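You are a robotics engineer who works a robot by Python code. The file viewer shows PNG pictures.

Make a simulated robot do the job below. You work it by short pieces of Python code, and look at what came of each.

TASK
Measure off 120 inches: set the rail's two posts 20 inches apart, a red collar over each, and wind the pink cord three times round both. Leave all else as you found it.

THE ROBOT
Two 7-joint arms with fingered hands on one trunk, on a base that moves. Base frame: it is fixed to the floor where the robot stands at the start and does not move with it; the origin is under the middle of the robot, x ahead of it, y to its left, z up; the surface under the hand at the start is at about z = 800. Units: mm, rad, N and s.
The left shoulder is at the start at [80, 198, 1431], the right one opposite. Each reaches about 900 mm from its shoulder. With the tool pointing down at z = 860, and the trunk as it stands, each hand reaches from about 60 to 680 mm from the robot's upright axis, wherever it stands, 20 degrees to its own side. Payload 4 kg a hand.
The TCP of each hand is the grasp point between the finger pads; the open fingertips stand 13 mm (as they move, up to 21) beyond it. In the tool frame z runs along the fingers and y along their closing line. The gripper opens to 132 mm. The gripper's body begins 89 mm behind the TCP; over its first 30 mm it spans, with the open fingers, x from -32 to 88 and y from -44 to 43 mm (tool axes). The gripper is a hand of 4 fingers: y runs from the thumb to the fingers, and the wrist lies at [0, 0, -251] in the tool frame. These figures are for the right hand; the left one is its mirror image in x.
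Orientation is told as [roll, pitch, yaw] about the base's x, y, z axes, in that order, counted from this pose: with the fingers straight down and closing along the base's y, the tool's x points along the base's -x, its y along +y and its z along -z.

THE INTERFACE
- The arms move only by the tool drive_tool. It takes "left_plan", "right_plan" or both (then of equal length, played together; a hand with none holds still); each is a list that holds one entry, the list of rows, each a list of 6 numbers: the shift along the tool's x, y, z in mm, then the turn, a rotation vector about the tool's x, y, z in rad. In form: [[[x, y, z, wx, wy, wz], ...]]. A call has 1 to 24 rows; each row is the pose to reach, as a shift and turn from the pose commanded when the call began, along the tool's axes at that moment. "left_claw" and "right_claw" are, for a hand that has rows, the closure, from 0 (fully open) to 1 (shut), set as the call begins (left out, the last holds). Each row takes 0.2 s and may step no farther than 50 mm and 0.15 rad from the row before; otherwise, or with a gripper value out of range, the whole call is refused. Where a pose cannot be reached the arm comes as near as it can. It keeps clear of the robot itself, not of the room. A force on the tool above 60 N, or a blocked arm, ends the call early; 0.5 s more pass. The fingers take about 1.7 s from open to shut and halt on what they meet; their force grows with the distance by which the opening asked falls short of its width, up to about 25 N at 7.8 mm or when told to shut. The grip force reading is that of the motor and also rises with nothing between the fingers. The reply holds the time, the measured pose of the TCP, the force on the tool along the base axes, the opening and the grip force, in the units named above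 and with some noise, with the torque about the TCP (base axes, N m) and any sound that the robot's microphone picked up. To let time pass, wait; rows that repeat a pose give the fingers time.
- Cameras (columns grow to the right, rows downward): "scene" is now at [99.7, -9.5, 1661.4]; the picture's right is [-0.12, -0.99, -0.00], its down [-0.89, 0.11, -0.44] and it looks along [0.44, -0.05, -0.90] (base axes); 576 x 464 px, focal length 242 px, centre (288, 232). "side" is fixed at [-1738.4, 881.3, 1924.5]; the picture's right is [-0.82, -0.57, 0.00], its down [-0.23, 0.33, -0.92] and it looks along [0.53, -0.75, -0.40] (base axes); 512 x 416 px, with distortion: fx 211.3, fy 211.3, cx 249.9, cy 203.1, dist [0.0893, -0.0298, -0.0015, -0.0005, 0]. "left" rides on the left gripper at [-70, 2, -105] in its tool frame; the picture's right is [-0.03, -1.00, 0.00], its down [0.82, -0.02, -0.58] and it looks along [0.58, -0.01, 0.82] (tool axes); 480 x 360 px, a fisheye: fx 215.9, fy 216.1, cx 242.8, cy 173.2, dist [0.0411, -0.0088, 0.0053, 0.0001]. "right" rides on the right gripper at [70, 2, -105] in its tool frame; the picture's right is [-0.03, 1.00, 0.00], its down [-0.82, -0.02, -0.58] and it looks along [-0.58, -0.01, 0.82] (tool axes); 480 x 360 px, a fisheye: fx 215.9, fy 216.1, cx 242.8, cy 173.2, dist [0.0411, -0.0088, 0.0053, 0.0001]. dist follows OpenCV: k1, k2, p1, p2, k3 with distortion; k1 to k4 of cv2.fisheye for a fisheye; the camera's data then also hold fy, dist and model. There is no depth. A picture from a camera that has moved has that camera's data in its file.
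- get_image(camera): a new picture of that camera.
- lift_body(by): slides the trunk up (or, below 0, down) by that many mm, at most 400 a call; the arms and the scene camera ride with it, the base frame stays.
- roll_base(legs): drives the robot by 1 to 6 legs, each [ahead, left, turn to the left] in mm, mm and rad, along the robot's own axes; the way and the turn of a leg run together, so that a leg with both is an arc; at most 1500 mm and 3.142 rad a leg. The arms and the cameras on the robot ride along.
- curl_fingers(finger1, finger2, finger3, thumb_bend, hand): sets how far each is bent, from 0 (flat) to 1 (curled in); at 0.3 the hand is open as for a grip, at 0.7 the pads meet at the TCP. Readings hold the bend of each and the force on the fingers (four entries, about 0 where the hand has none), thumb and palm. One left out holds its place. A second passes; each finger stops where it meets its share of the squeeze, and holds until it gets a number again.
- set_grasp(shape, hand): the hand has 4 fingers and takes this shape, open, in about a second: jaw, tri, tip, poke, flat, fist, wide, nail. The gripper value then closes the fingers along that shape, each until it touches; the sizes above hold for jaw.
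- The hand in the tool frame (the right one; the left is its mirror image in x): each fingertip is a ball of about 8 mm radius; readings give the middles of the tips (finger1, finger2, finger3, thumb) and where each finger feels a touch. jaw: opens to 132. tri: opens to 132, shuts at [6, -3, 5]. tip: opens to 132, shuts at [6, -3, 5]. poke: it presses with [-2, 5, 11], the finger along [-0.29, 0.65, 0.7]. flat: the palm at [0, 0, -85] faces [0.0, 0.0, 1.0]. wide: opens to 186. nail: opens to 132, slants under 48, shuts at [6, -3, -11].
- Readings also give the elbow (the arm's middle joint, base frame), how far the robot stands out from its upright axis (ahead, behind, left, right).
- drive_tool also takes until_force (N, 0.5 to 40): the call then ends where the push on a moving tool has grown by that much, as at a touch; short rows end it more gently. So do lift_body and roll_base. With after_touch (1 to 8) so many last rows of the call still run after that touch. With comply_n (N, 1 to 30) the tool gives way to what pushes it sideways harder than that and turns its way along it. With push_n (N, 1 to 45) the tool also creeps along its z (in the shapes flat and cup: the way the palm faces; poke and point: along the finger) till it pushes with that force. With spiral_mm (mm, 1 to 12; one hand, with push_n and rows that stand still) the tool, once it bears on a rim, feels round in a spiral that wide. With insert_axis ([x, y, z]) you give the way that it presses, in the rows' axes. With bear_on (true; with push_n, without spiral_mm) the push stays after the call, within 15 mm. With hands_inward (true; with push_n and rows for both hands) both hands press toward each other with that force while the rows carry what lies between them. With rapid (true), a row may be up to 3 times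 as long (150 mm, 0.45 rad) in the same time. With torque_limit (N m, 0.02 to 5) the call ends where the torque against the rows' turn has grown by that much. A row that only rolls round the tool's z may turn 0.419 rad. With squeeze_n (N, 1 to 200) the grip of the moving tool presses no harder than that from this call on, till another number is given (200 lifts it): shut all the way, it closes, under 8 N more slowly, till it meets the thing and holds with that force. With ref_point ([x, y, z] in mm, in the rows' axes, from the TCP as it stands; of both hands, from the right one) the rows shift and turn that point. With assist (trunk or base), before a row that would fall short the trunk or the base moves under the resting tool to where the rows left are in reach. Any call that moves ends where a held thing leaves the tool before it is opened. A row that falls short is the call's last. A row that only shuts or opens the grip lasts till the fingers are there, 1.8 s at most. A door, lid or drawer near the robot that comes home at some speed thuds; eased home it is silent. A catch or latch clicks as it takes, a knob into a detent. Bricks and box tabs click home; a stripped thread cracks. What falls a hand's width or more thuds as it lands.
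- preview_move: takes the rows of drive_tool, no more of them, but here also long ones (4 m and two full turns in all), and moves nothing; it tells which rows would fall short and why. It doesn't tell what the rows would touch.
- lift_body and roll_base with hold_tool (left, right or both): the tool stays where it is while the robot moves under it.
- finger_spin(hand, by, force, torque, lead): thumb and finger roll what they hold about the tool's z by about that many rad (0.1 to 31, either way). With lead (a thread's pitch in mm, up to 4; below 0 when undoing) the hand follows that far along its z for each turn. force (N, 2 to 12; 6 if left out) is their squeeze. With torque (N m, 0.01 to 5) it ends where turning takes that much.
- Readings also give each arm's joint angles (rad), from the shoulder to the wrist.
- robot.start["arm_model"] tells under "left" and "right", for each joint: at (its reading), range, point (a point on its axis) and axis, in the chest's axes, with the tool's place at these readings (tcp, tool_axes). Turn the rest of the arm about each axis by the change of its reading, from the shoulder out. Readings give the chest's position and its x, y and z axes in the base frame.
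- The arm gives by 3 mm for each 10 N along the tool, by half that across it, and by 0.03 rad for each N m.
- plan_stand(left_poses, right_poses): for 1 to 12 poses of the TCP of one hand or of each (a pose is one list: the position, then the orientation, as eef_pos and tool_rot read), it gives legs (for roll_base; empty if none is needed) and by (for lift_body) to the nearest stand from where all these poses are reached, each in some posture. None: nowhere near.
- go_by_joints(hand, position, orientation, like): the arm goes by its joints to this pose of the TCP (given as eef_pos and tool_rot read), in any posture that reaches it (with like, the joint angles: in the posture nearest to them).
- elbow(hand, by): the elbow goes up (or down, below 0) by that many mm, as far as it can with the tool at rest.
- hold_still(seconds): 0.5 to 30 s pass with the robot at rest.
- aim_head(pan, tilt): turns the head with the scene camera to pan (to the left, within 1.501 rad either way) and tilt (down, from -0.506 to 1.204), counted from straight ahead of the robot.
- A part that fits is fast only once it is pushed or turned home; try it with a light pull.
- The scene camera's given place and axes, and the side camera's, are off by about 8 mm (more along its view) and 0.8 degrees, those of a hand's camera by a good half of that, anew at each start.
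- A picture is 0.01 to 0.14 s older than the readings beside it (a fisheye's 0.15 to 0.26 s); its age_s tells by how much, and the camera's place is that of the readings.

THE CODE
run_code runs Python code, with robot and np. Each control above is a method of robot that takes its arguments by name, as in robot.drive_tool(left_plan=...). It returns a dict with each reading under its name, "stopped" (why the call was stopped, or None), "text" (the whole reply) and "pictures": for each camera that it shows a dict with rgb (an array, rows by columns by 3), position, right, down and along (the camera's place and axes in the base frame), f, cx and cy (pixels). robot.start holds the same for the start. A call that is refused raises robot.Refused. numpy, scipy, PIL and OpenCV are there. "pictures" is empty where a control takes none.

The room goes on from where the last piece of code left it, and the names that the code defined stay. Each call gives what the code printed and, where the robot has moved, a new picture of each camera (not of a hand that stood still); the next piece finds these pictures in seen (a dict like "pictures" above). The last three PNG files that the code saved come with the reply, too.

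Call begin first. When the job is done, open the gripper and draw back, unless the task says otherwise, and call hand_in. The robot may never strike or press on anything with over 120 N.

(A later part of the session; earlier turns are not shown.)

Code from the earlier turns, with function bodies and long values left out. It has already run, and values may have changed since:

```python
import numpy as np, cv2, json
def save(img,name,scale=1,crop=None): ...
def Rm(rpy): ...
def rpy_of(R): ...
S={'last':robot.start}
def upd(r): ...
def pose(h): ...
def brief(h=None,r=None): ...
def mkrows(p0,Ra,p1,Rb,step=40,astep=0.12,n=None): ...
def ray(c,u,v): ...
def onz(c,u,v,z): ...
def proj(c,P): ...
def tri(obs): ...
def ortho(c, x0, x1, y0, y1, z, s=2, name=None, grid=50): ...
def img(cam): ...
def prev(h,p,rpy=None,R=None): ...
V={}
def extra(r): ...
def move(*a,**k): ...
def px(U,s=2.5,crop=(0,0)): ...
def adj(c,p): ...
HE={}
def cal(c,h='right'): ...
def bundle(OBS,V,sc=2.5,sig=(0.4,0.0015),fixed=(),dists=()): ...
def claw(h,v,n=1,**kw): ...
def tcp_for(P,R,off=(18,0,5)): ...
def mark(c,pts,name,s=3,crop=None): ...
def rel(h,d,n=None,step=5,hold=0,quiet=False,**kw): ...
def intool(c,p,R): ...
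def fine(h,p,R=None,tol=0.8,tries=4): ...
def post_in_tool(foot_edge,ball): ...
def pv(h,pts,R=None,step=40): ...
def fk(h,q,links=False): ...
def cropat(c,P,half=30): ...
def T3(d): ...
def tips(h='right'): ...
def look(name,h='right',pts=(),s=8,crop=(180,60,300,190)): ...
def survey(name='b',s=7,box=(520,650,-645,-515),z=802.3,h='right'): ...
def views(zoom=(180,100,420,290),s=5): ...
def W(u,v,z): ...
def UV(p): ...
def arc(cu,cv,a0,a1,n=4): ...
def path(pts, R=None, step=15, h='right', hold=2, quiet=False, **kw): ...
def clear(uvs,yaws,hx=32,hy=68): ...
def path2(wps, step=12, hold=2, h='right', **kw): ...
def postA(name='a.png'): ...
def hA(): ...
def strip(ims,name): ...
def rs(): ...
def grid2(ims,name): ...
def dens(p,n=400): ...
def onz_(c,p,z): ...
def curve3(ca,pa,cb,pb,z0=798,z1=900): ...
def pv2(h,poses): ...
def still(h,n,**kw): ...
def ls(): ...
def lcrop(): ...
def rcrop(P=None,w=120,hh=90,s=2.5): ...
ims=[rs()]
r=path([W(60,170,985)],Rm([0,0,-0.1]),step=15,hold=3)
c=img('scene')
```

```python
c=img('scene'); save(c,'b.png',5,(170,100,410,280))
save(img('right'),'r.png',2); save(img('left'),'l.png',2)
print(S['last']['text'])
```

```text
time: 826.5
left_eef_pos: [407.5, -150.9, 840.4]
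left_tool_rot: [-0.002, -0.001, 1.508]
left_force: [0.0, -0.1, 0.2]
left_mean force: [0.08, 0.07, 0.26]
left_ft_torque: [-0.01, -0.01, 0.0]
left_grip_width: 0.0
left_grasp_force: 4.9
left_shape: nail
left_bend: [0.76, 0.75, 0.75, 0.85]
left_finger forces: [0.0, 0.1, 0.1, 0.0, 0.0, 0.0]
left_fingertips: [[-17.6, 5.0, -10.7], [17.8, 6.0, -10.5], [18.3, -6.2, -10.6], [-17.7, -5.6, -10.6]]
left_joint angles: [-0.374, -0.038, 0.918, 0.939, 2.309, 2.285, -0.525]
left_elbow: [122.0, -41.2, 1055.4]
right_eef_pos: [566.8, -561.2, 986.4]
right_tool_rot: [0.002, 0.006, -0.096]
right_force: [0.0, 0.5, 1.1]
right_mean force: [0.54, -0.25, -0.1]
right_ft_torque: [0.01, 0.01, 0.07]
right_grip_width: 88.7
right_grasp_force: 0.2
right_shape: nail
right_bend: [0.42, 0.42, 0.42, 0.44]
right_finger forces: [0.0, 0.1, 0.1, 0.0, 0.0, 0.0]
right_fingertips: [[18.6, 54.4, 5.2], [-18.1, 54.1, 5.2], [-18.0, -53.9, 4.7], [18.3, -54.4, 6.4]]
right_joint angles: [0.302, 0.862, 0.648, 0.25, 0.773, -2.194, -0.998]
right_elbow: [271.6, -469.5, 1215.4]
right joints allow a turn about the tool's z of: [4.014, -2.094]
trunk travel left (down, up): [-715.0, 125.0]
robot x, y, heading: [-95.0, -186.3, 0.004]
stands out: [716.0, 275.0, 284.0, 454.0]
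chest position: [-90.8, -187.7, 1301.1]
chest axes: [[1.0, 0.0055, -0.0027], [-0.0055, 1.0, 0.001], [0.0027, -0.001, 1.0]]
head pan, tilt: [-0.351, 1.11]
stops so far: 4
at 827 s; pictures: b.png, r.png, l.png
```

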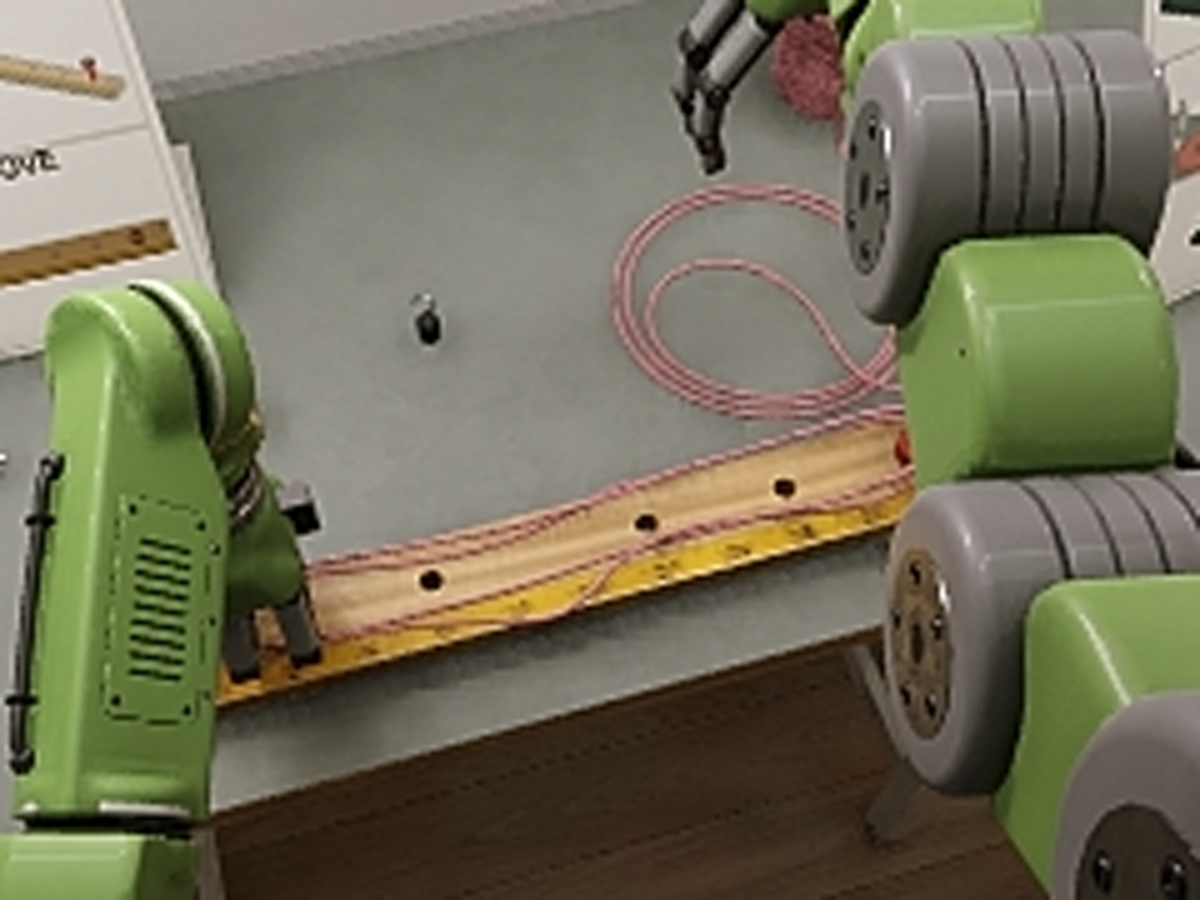

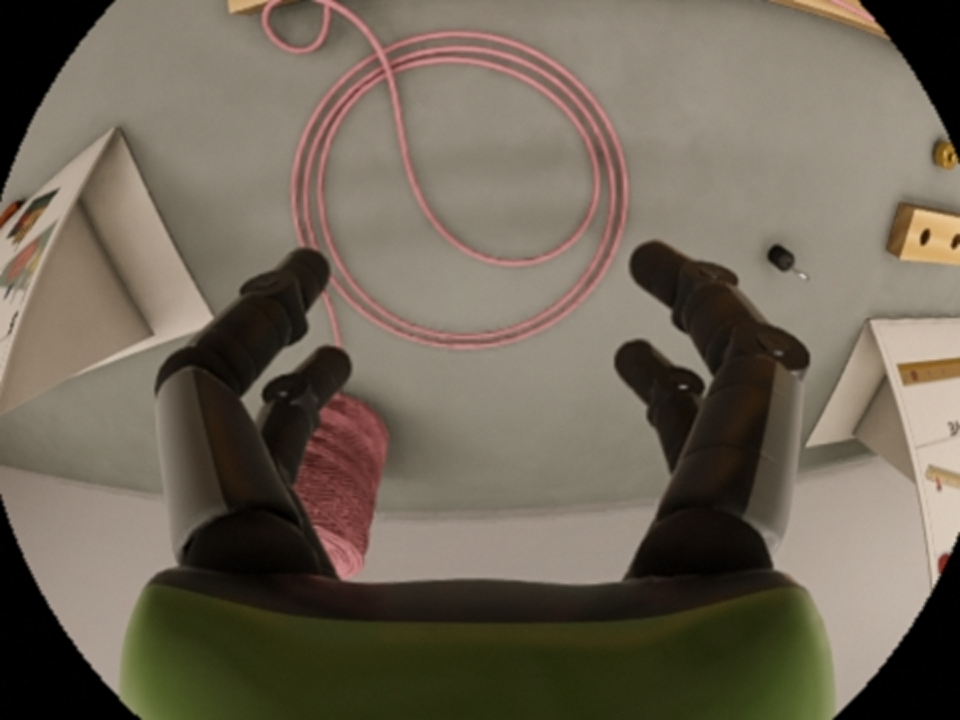

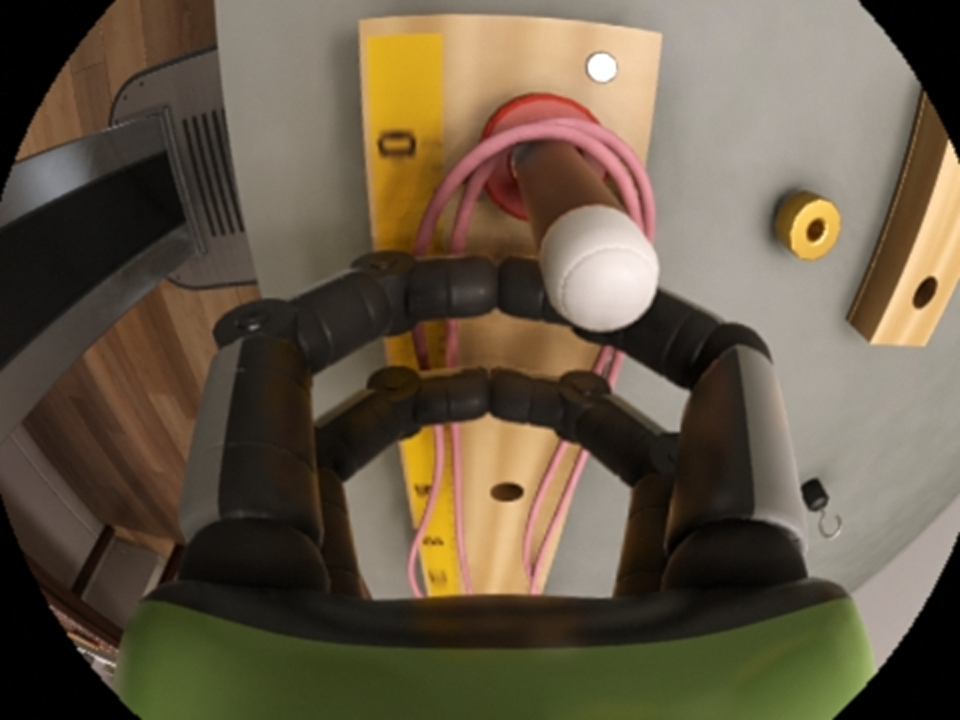

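```python
c=img('right'); V['co2']=c; cc=cal(c,'right')
im=ortho(cc,380,740,-780,-420,803,s=2.5,name='o.png',grid=50)
px=np.array([(330,5),(355,25),(380,52),(393,90),(402,140),(415,185),(440,228),(475,255),(515,263),(555,255),(585,228),(598,185),(590,145),(560,100),(510,70),(450,58),(400,65)])/2
P=np.array([onz_(cc,p,803) for p in px]); s=np.r_[0,np.cumsum(np.linalg.norm(np.diff(P,axis=0),axis=1))]
for a,b in zip(P,s): print(a.round(),round(b))
print(HE)
```

```text
[ 431. -639.  803.] 0
[ 448. -625.  803.] 22
[ 470. -613.  803.] 47
[ 496. -608.  803.] 74
[ 530. -608.  803.] 108
[ 562. -605.  803.] 140
[ 596. -593.  803.] 176
[ 620. -571.  803.] 208
[ 629. -543.  803.] 238
[ 626. -513.  803.] 268
[ 607. -490.  803.] 298
[ 576. -480.  803.] 331
[ 547. -485.  803.] 360
[ 516. -503.  803.] 396
[ 494. -533.  803.] 434
[ 481. -570.  803.] 472
[ 481. -601.  803.] 504
{'right': array([ 1.73,  1.65, -5.06,  0.  ,  0.01,  0.  ]), 'left': array([-0.85,  3.49, -1.86, -0.  , -0.  , -0.01])}
at 827 s; pictures: o.png
```

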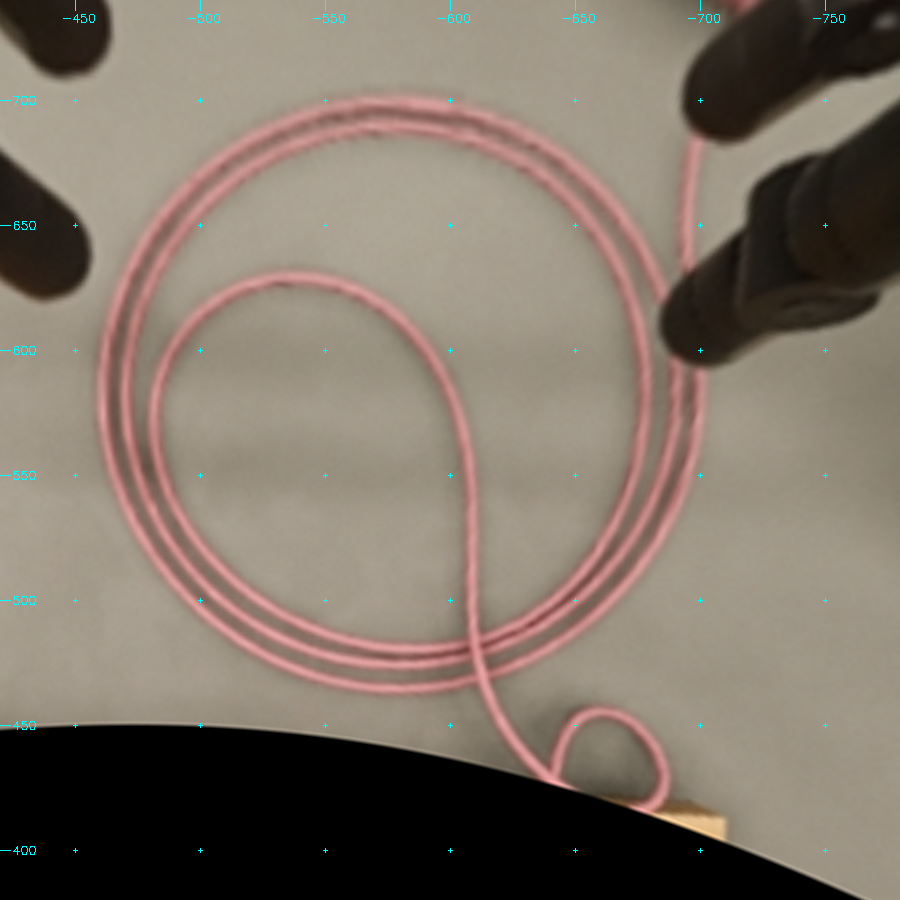

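```python
r=move('right',[395,-640,990],R=Rm([0,0,0]),step=25,hold=3)
c=img('right'); V['B0']=c; cc=cal(c,'right')
save(c,'a.png',2.5)
ortho(cc,280,520,-740,-440,828,s=3,name='o.png',grid=50)
c=img('scene'); save(c,'b.png',5,(170,100,410,280))
```

```text
right pos [397.0, -638.0, 988.7] rot [-0.004, -0.007, -0.004] F [0.3, -0.4, 0.2] T [-0.03, 0.0, -0.02] w 88.7 gf 0.0 stop None t 828.8
at 829 s; pictures: scene, right, side, a.png, o.png, b.png
```

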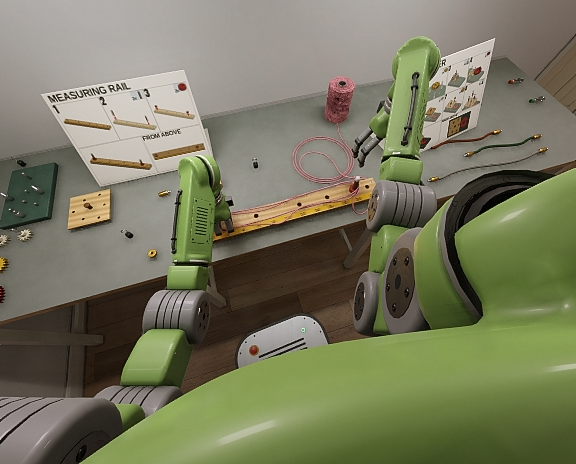

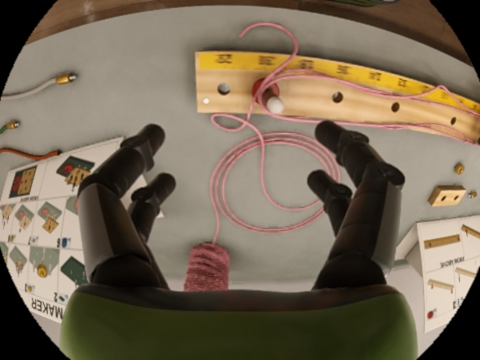

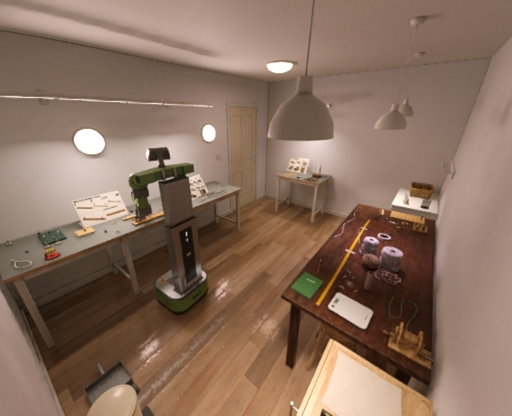

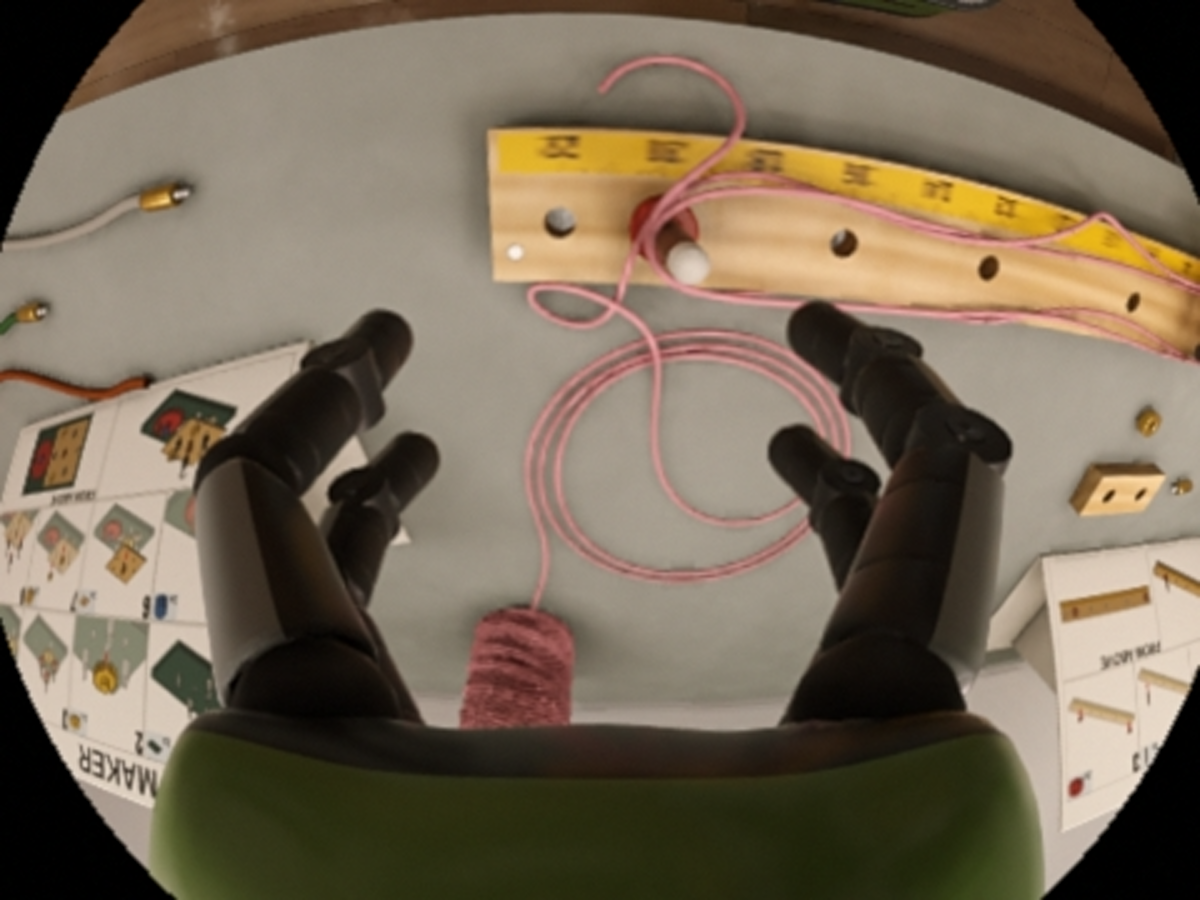

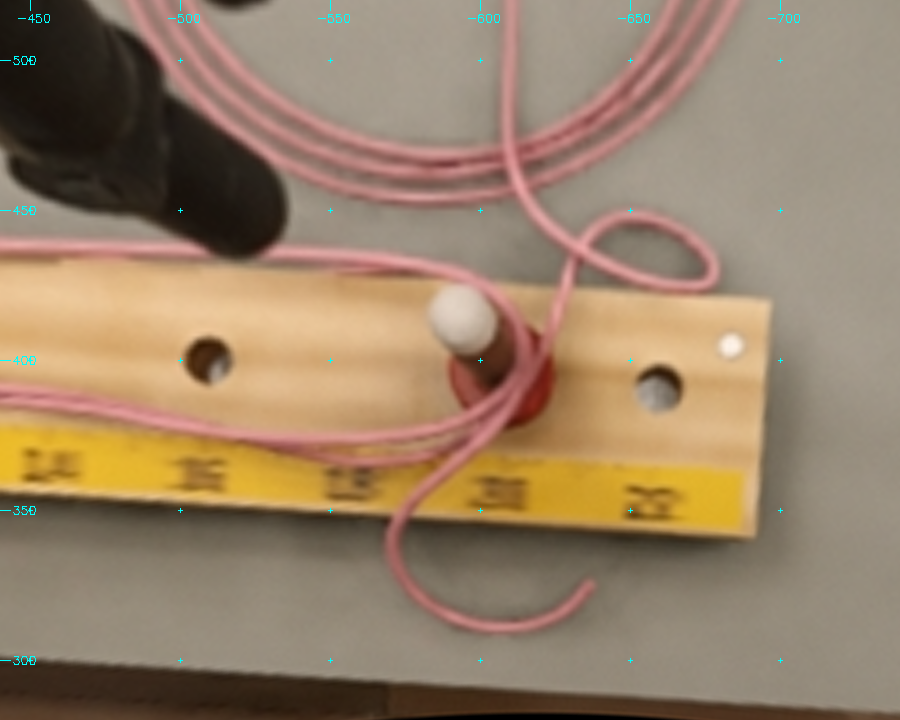

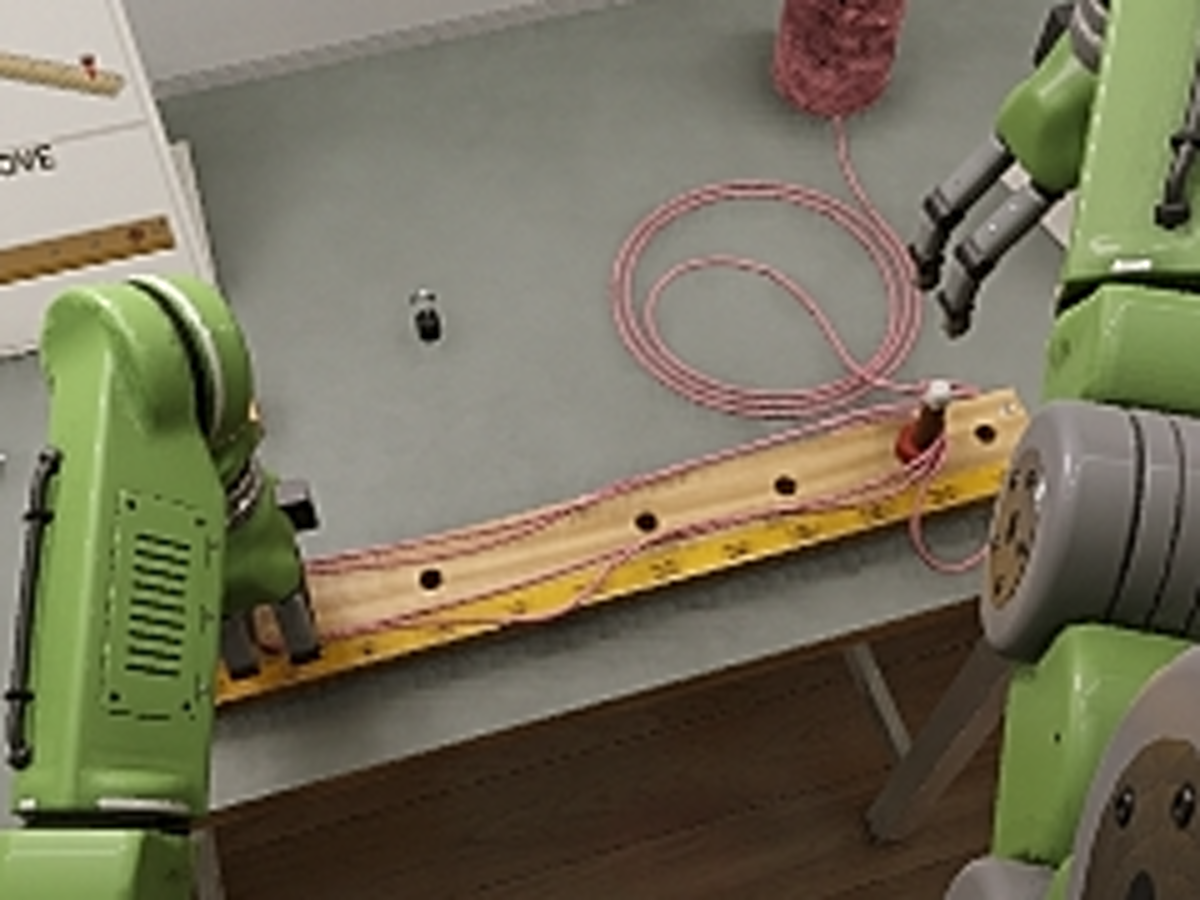

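```python
c=img('scene'); save(c,'b.png',4,(150,190,420,390))
for px,z in [((346,266),0),((218,306),0),((300,316),250),((300,316),300),((327,335),250),((238,355),250)]:
    print(px,z,onz_(c,px,z).round())
r=rel('left',[0,0,90],step=10,hold=2)
save(img('left'),'l.png',2)
```

```text
(346, 266) 0 [ 347. -741.    0.]
(218, 306) 0 [381. 109.   0.]
(300, 316) 250 [ 131. -321.  250.]
(300, 316) 300 [ 126. -317.  300.]
(327, 335) 250 [   5. -413.  250.]
(238, 355) 250 [ 67.  17. 250.]
left pos [409.3, -150.9, 929.9] rot [-0.002, -0.001, 1.508] F [0.4, -0.1, 0.6] T [0.0, 0.0, 0.0] w 0.0 gf 5.3 stop None t 831.1
   ff [0.0, 0.1, 0.0, 0.0, 0.0, 0.0] None [-0.03, 0.03, 0.37]
at 831 s; pictures: scene, left, side, b.png, l.png
```

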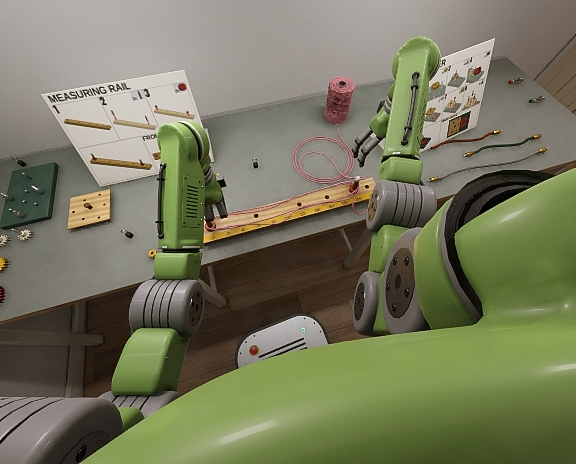

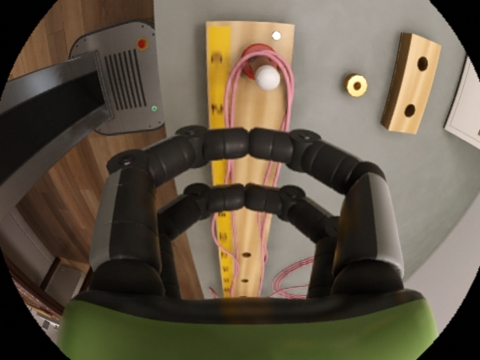

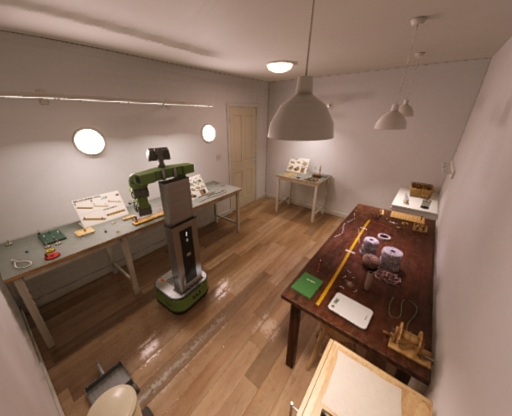

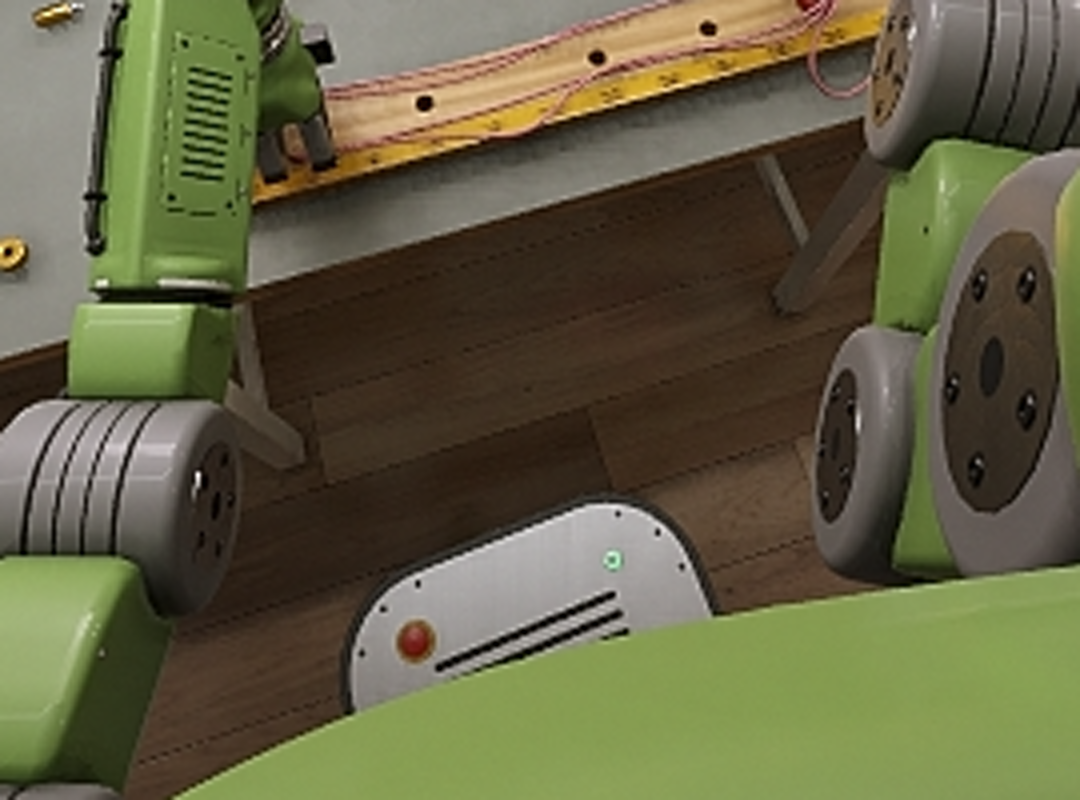

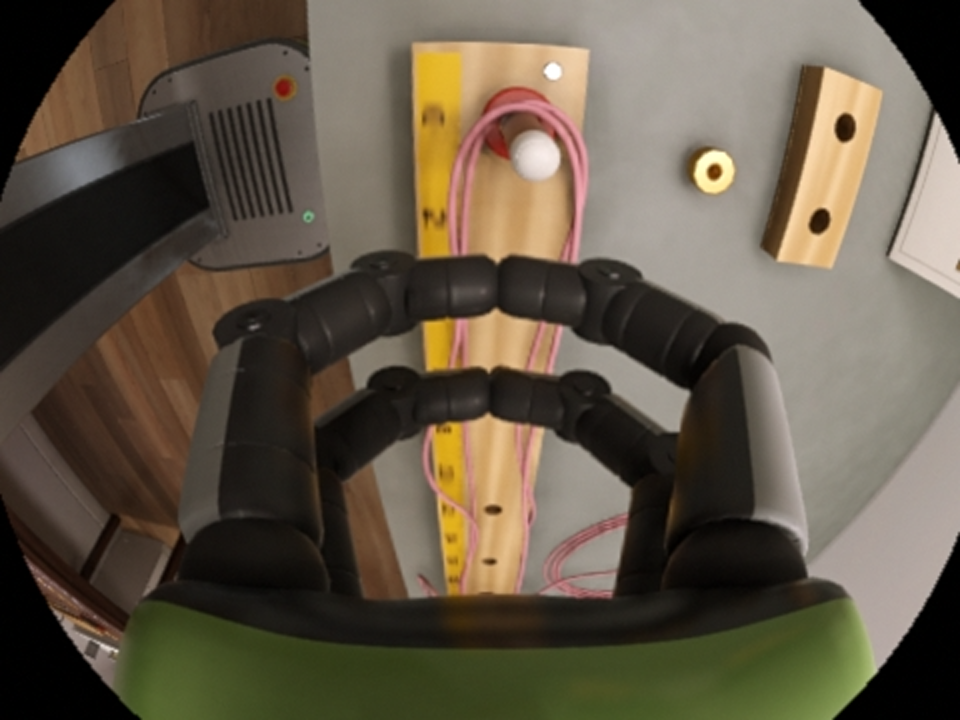

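```python
move('left',[400,-130,1000],R=Rm([0,0,0.3]),step=25,hold=1)
move('right',[270,-620,1020],R=Rm([0,0,0]),step=25,hold=1)
r=upd(robot.lift_body(by=45)); 
r=upd(robot.roll_base(legs=[[84,-335,-0.004]])); print(r['text'])
r=upd(robot.aim_head(pan=0.0,tilt=1.11))
save(img('scene'),'b.png',4,(150,90,450,310))
```

```text
left pos [399.3, -130.2, 1001.5] rot [0.002, -0.006, 0.299] F [0.0, -0.7, -0.7] T [0.0, 0.01, 0.01] w 0.0 gf 5.2 stop None t 833.7
right pos [333.6, -628.3, 1004.8] rot [-0.002, -0.006, -0.007] F [-0.1, 0.2, -1.0] T [0.02, 0.03, 0.04] w 88.7 gf 0.1 stop None t 834.8
   !! right hand out of reach, approached as far as the arm can: row 4 (row 4: joint 3, 6 at its end (1 is at the shoulder); short by 22.0 mm and 0.0 rad)
time: 838.2
left_eef_pos: [486.2, -464.9, 1044.5]
left_tool_rot: [0.008, -0.002, 0.303]
left_force: [0.2, 0.0, -0.2]
left_ft_torque: [0.01, 0.03, -0.02]
left_grip_width: 0.0
left_grasp_force: 5.3
left_shape: nail
left_bend: [0.76, 0.75, 0.75, 0.85]
left_finger forces: [0.0, 0.0, 0.0, 0.0, 0.1, 0.1]
left_fingertips: [[-17.6, 5.0, -10.7], [17.8, 6.0, -10.5], [18.3, -6.2, -10.6], [-17.7, -5.6, -10.6]]
left_joint angles: [-0.332, -0.155, 1.691, 0.48, 1.993, 2.697, -2.089]
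left_elbow: [204.5, -368.3, 1198.7]
right_eef_pos: [418.8, -963.7, 1048.3]
right_tool_rot: [-0.001, -0.001, -0.007]
right_force: [1.1, 0.2, 0.5]
right_ft_torque: [0.03, 0.02, 0.01]
right_grip_width: 88.7
right_grasp_force: 0.1
right_shape: nail
right_bend: [0.42, 0.42, 0.42, 0.44]
right_finger forces: [0.1, 0.1, 0.0, 0.1, 0.0, 0.0]
right_fingertips: [[18.6, 54.4, 5.2], [-18.1, 54.1, 5.2], [-18.0, -53.9, 4.7], [18.3, -54.4, 6.4]]
right_joint angles: [0.618, -0.227, 1.696, 0.593, 1.286, -2.852, -0.89]
right_elbow: [181.3, -793.3, 1193.1]
trunk travel left (down, up): [-745.0, 95.0]
robot x, y, heading: [-6.6, -519.0, 0.003]
stands out: [588.0, 275.0, 277.0, 521.0]
chest position: [-3.3, -525.3, 1335.5]
chest axes: [[1.0, 0.0045, -0.0034], [-0.0045, 1.0, 0.0049], [0.0034, -0.0049, 1.0]]
head pan, tilt: [-0.351, 1.11]
stops so far: 4
at 839 s; pictures: scene, right, left, side, b.png
```

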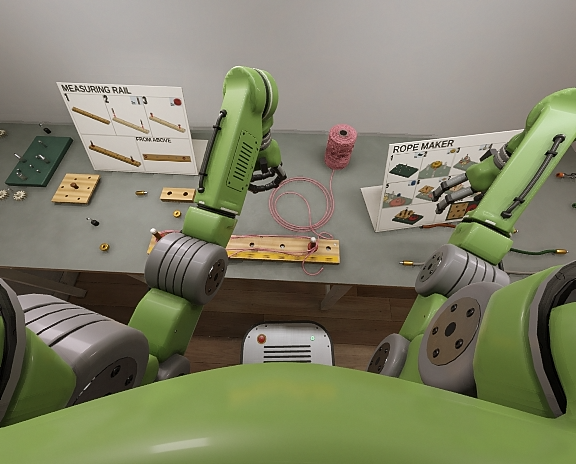

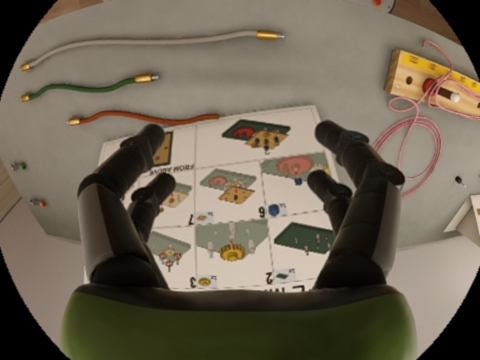

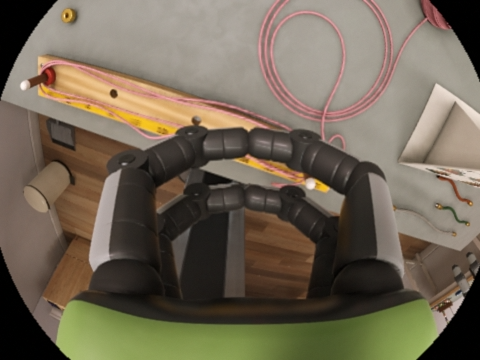

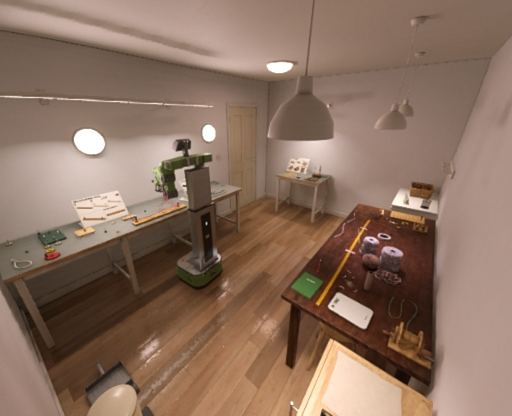

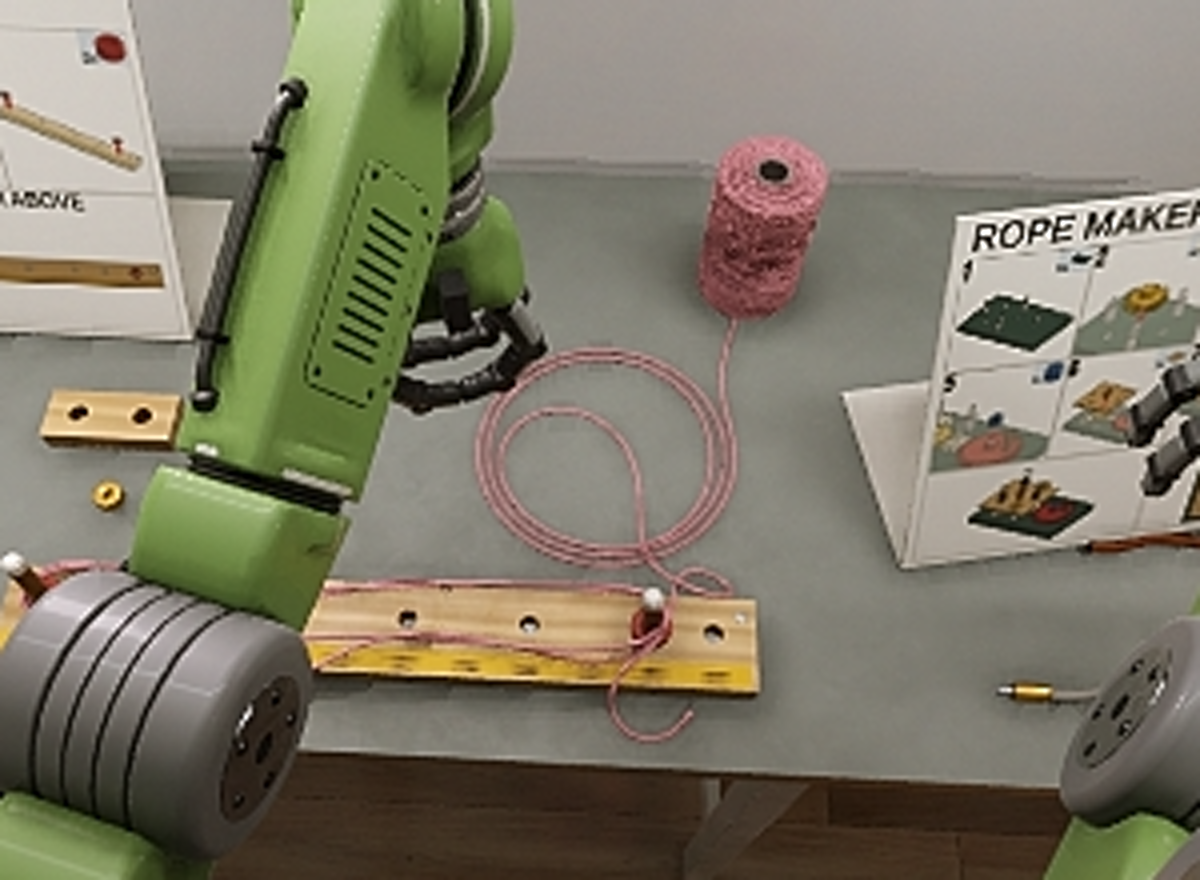

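```python
c=img('left'); cc=cal(c,'left'); ortho(cc,440,720,-720,-440,803,s=3,name='o.png',grid=50)
P=np.array([627,-519,802.8]); Rp=Rm([0,0.26,1.8]); offL=(-18,0,-11)
T=tcp_for(P+[0,0,17],Rp,offL); print(T)
print(pv2('left',[(T+[0,0,100],Rp),(T,Rp),(T+[0,0,-15],Rp),(T+[20,-50,-10],Rm([0,0.26,1.45]))]))
r=move('left',T+[0,0,80],R=Rp,step=20,hold=2,left_claw=0.9)
c=img('left'); mark(cal(c,'left'),[P],'l.png',2.5); print(S['last']['left_joint angles'],S['last']['chest position'])
```

```text
[ 631.59 -538.69  813.8 ]
left hand would fall short: row 2, 3, 4 (row 2: joint 5 at its end (1 is at the shoulder); short by 12.0 mm and 0.0 rad; the last pose is in reach with the trunk moved by -100.0 mm; with assist the robot looks for a place from which the rows are in reach)
left fingertips at the last pose, as now bent (base frame): [[649.0, -567.0, 811.0], [643.0, -602.0, 820.0], [655.0, -603.0, 820.0], [659.0, -569.0, 811.0]]
left pos [631.8, -537.6, 894.6] rot [-0.002, 0.259, 1.797] F [0.0, -0.2, 0.9] T [0.0, 0.0, -0.03] w 12.5 gf 0.2 stop None t 843.2
[-0.276, 0.618, 0.351, 0.738, 2.749, 1.92, -0.105] [-4.6, -521.2, 1334.9]
at 843 s; pictures: scene, left, side, o.png, l.png
```

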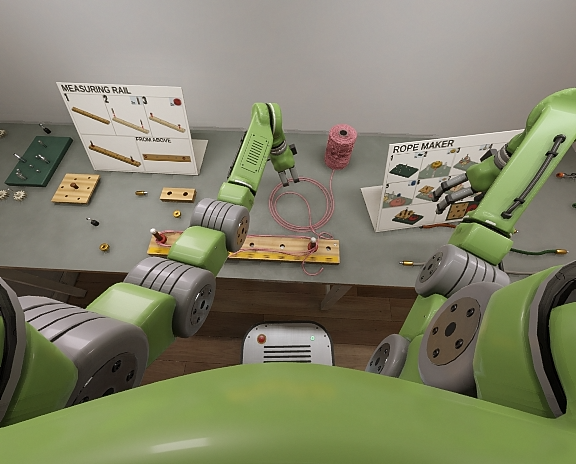

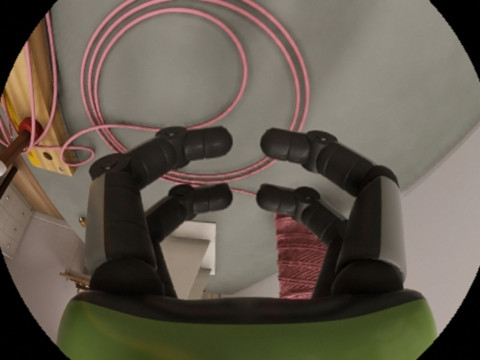

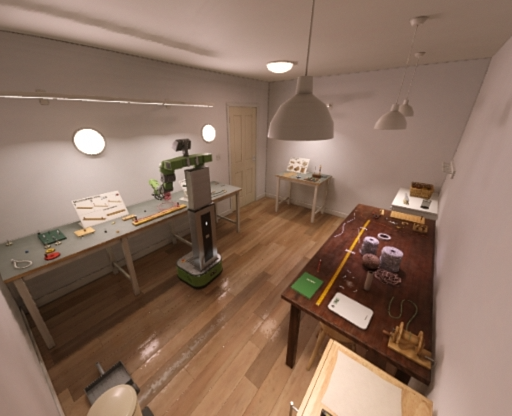

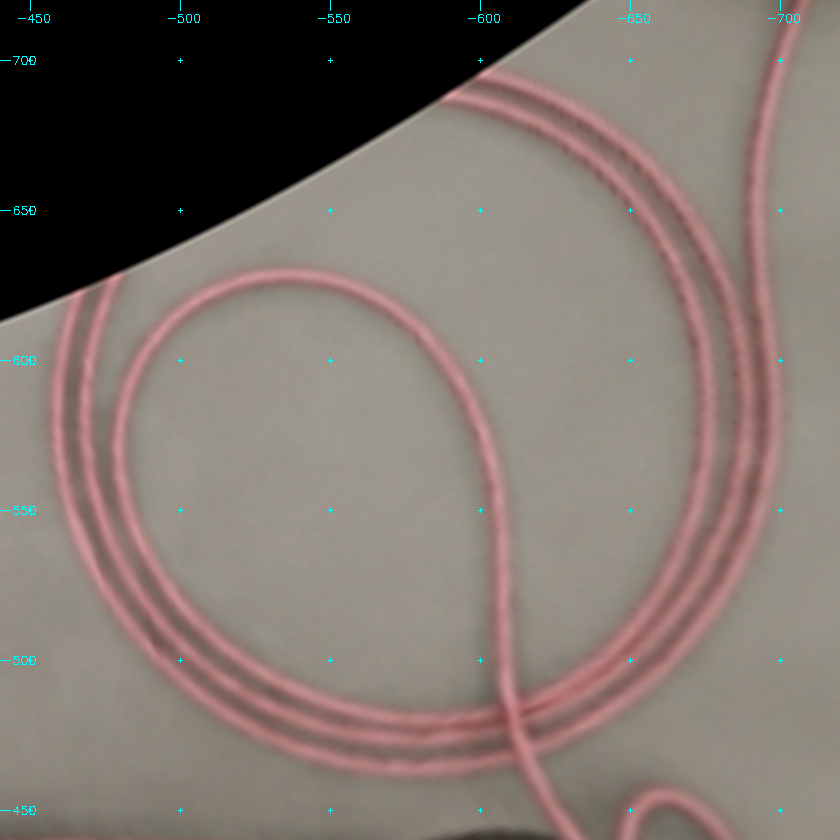

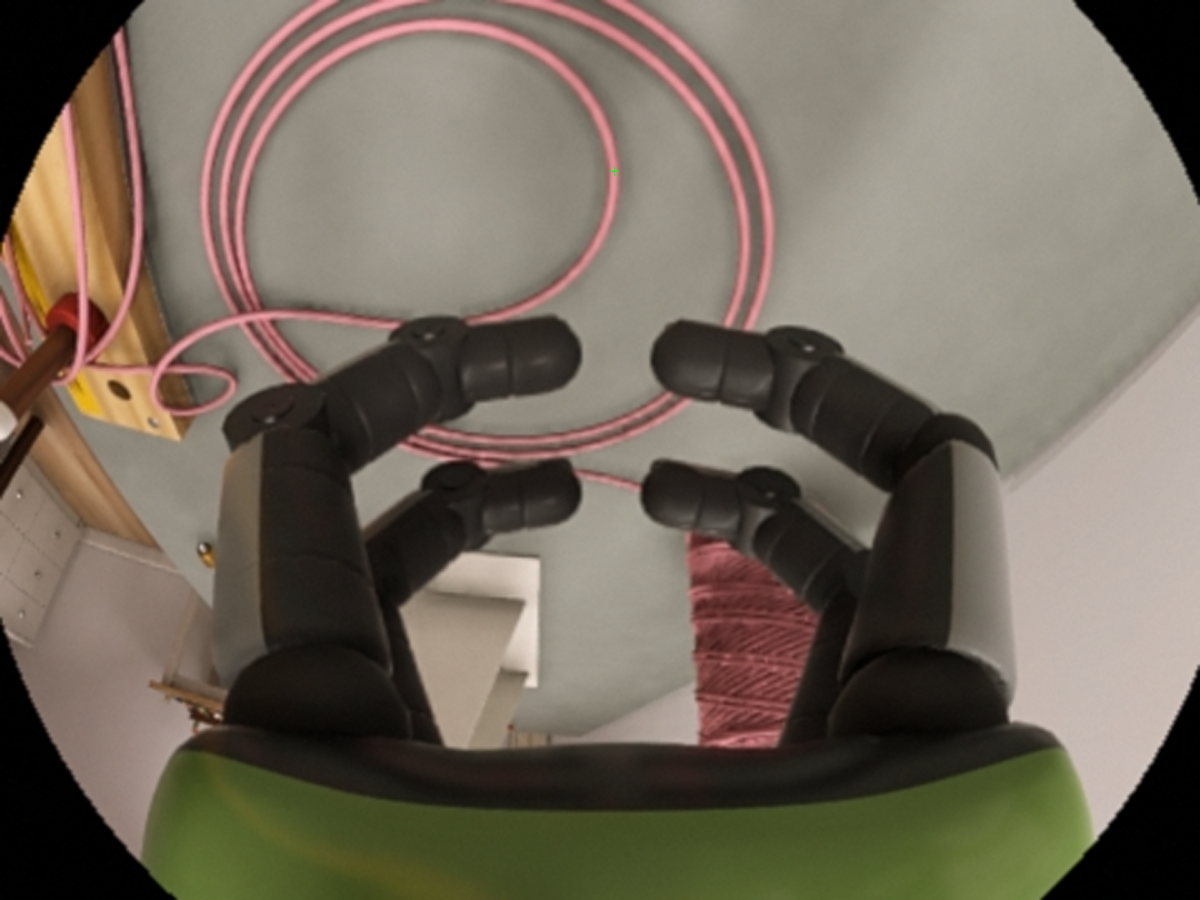

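```python
r=upd(robot.lift_body(by=-60)); brief('left')
print(pv2('left',[(T,Rp),(T+[0,0,-15],Rp),(T+[20,-50,-10],Rm([0,0.26,1.6]))]))
fine('left',T,R=Rp)
c=img('left'); mark(cal(c,'left'),[P],'l.png',2.5); print(S['last']['left_joint angles'],S['last']['chest position'])
```

```text
left pos [631.5, -536.0, 834.7] rot [-0.002, 0.259, 1.797] F [-0.4, 0.0, -0.1] T [0.01, 0.03, 0.04] w 12.5 gf 0.0 stop None t 844.5
left hand would fall short: row 3 (row 3: joint 5 at its end (1 is at the shoulder); short by 26.0 mm and 0.087 rad; the last pose is in reach with the trunk moved by -50.0 mm; with assist the robot looks for a place from which the rows are in reach)
left fingertips at the last pose, as now bent (base frame): [[636.0, -570.0, 808.0], [637.0, -605.0, 819.0], [667.0, -604.0, 818.0], [666.0, -569.0, 809.0]]
left pos [631.2, -538.4, 813.2] rot [-0.002, 0.259, 1.797] F [0.5, 0.2, 0.2] T [0.04, 0.0, -0.06] w 12.5 gf 0.1 stop None t 846.3
[-0.278, 0.642, 0.281, 0.728, 2.787, 1.841, -0.079] [-5.5, -521.4, 1275.8]
at 846 s; pictures: scene, right, left, side, l.png
```

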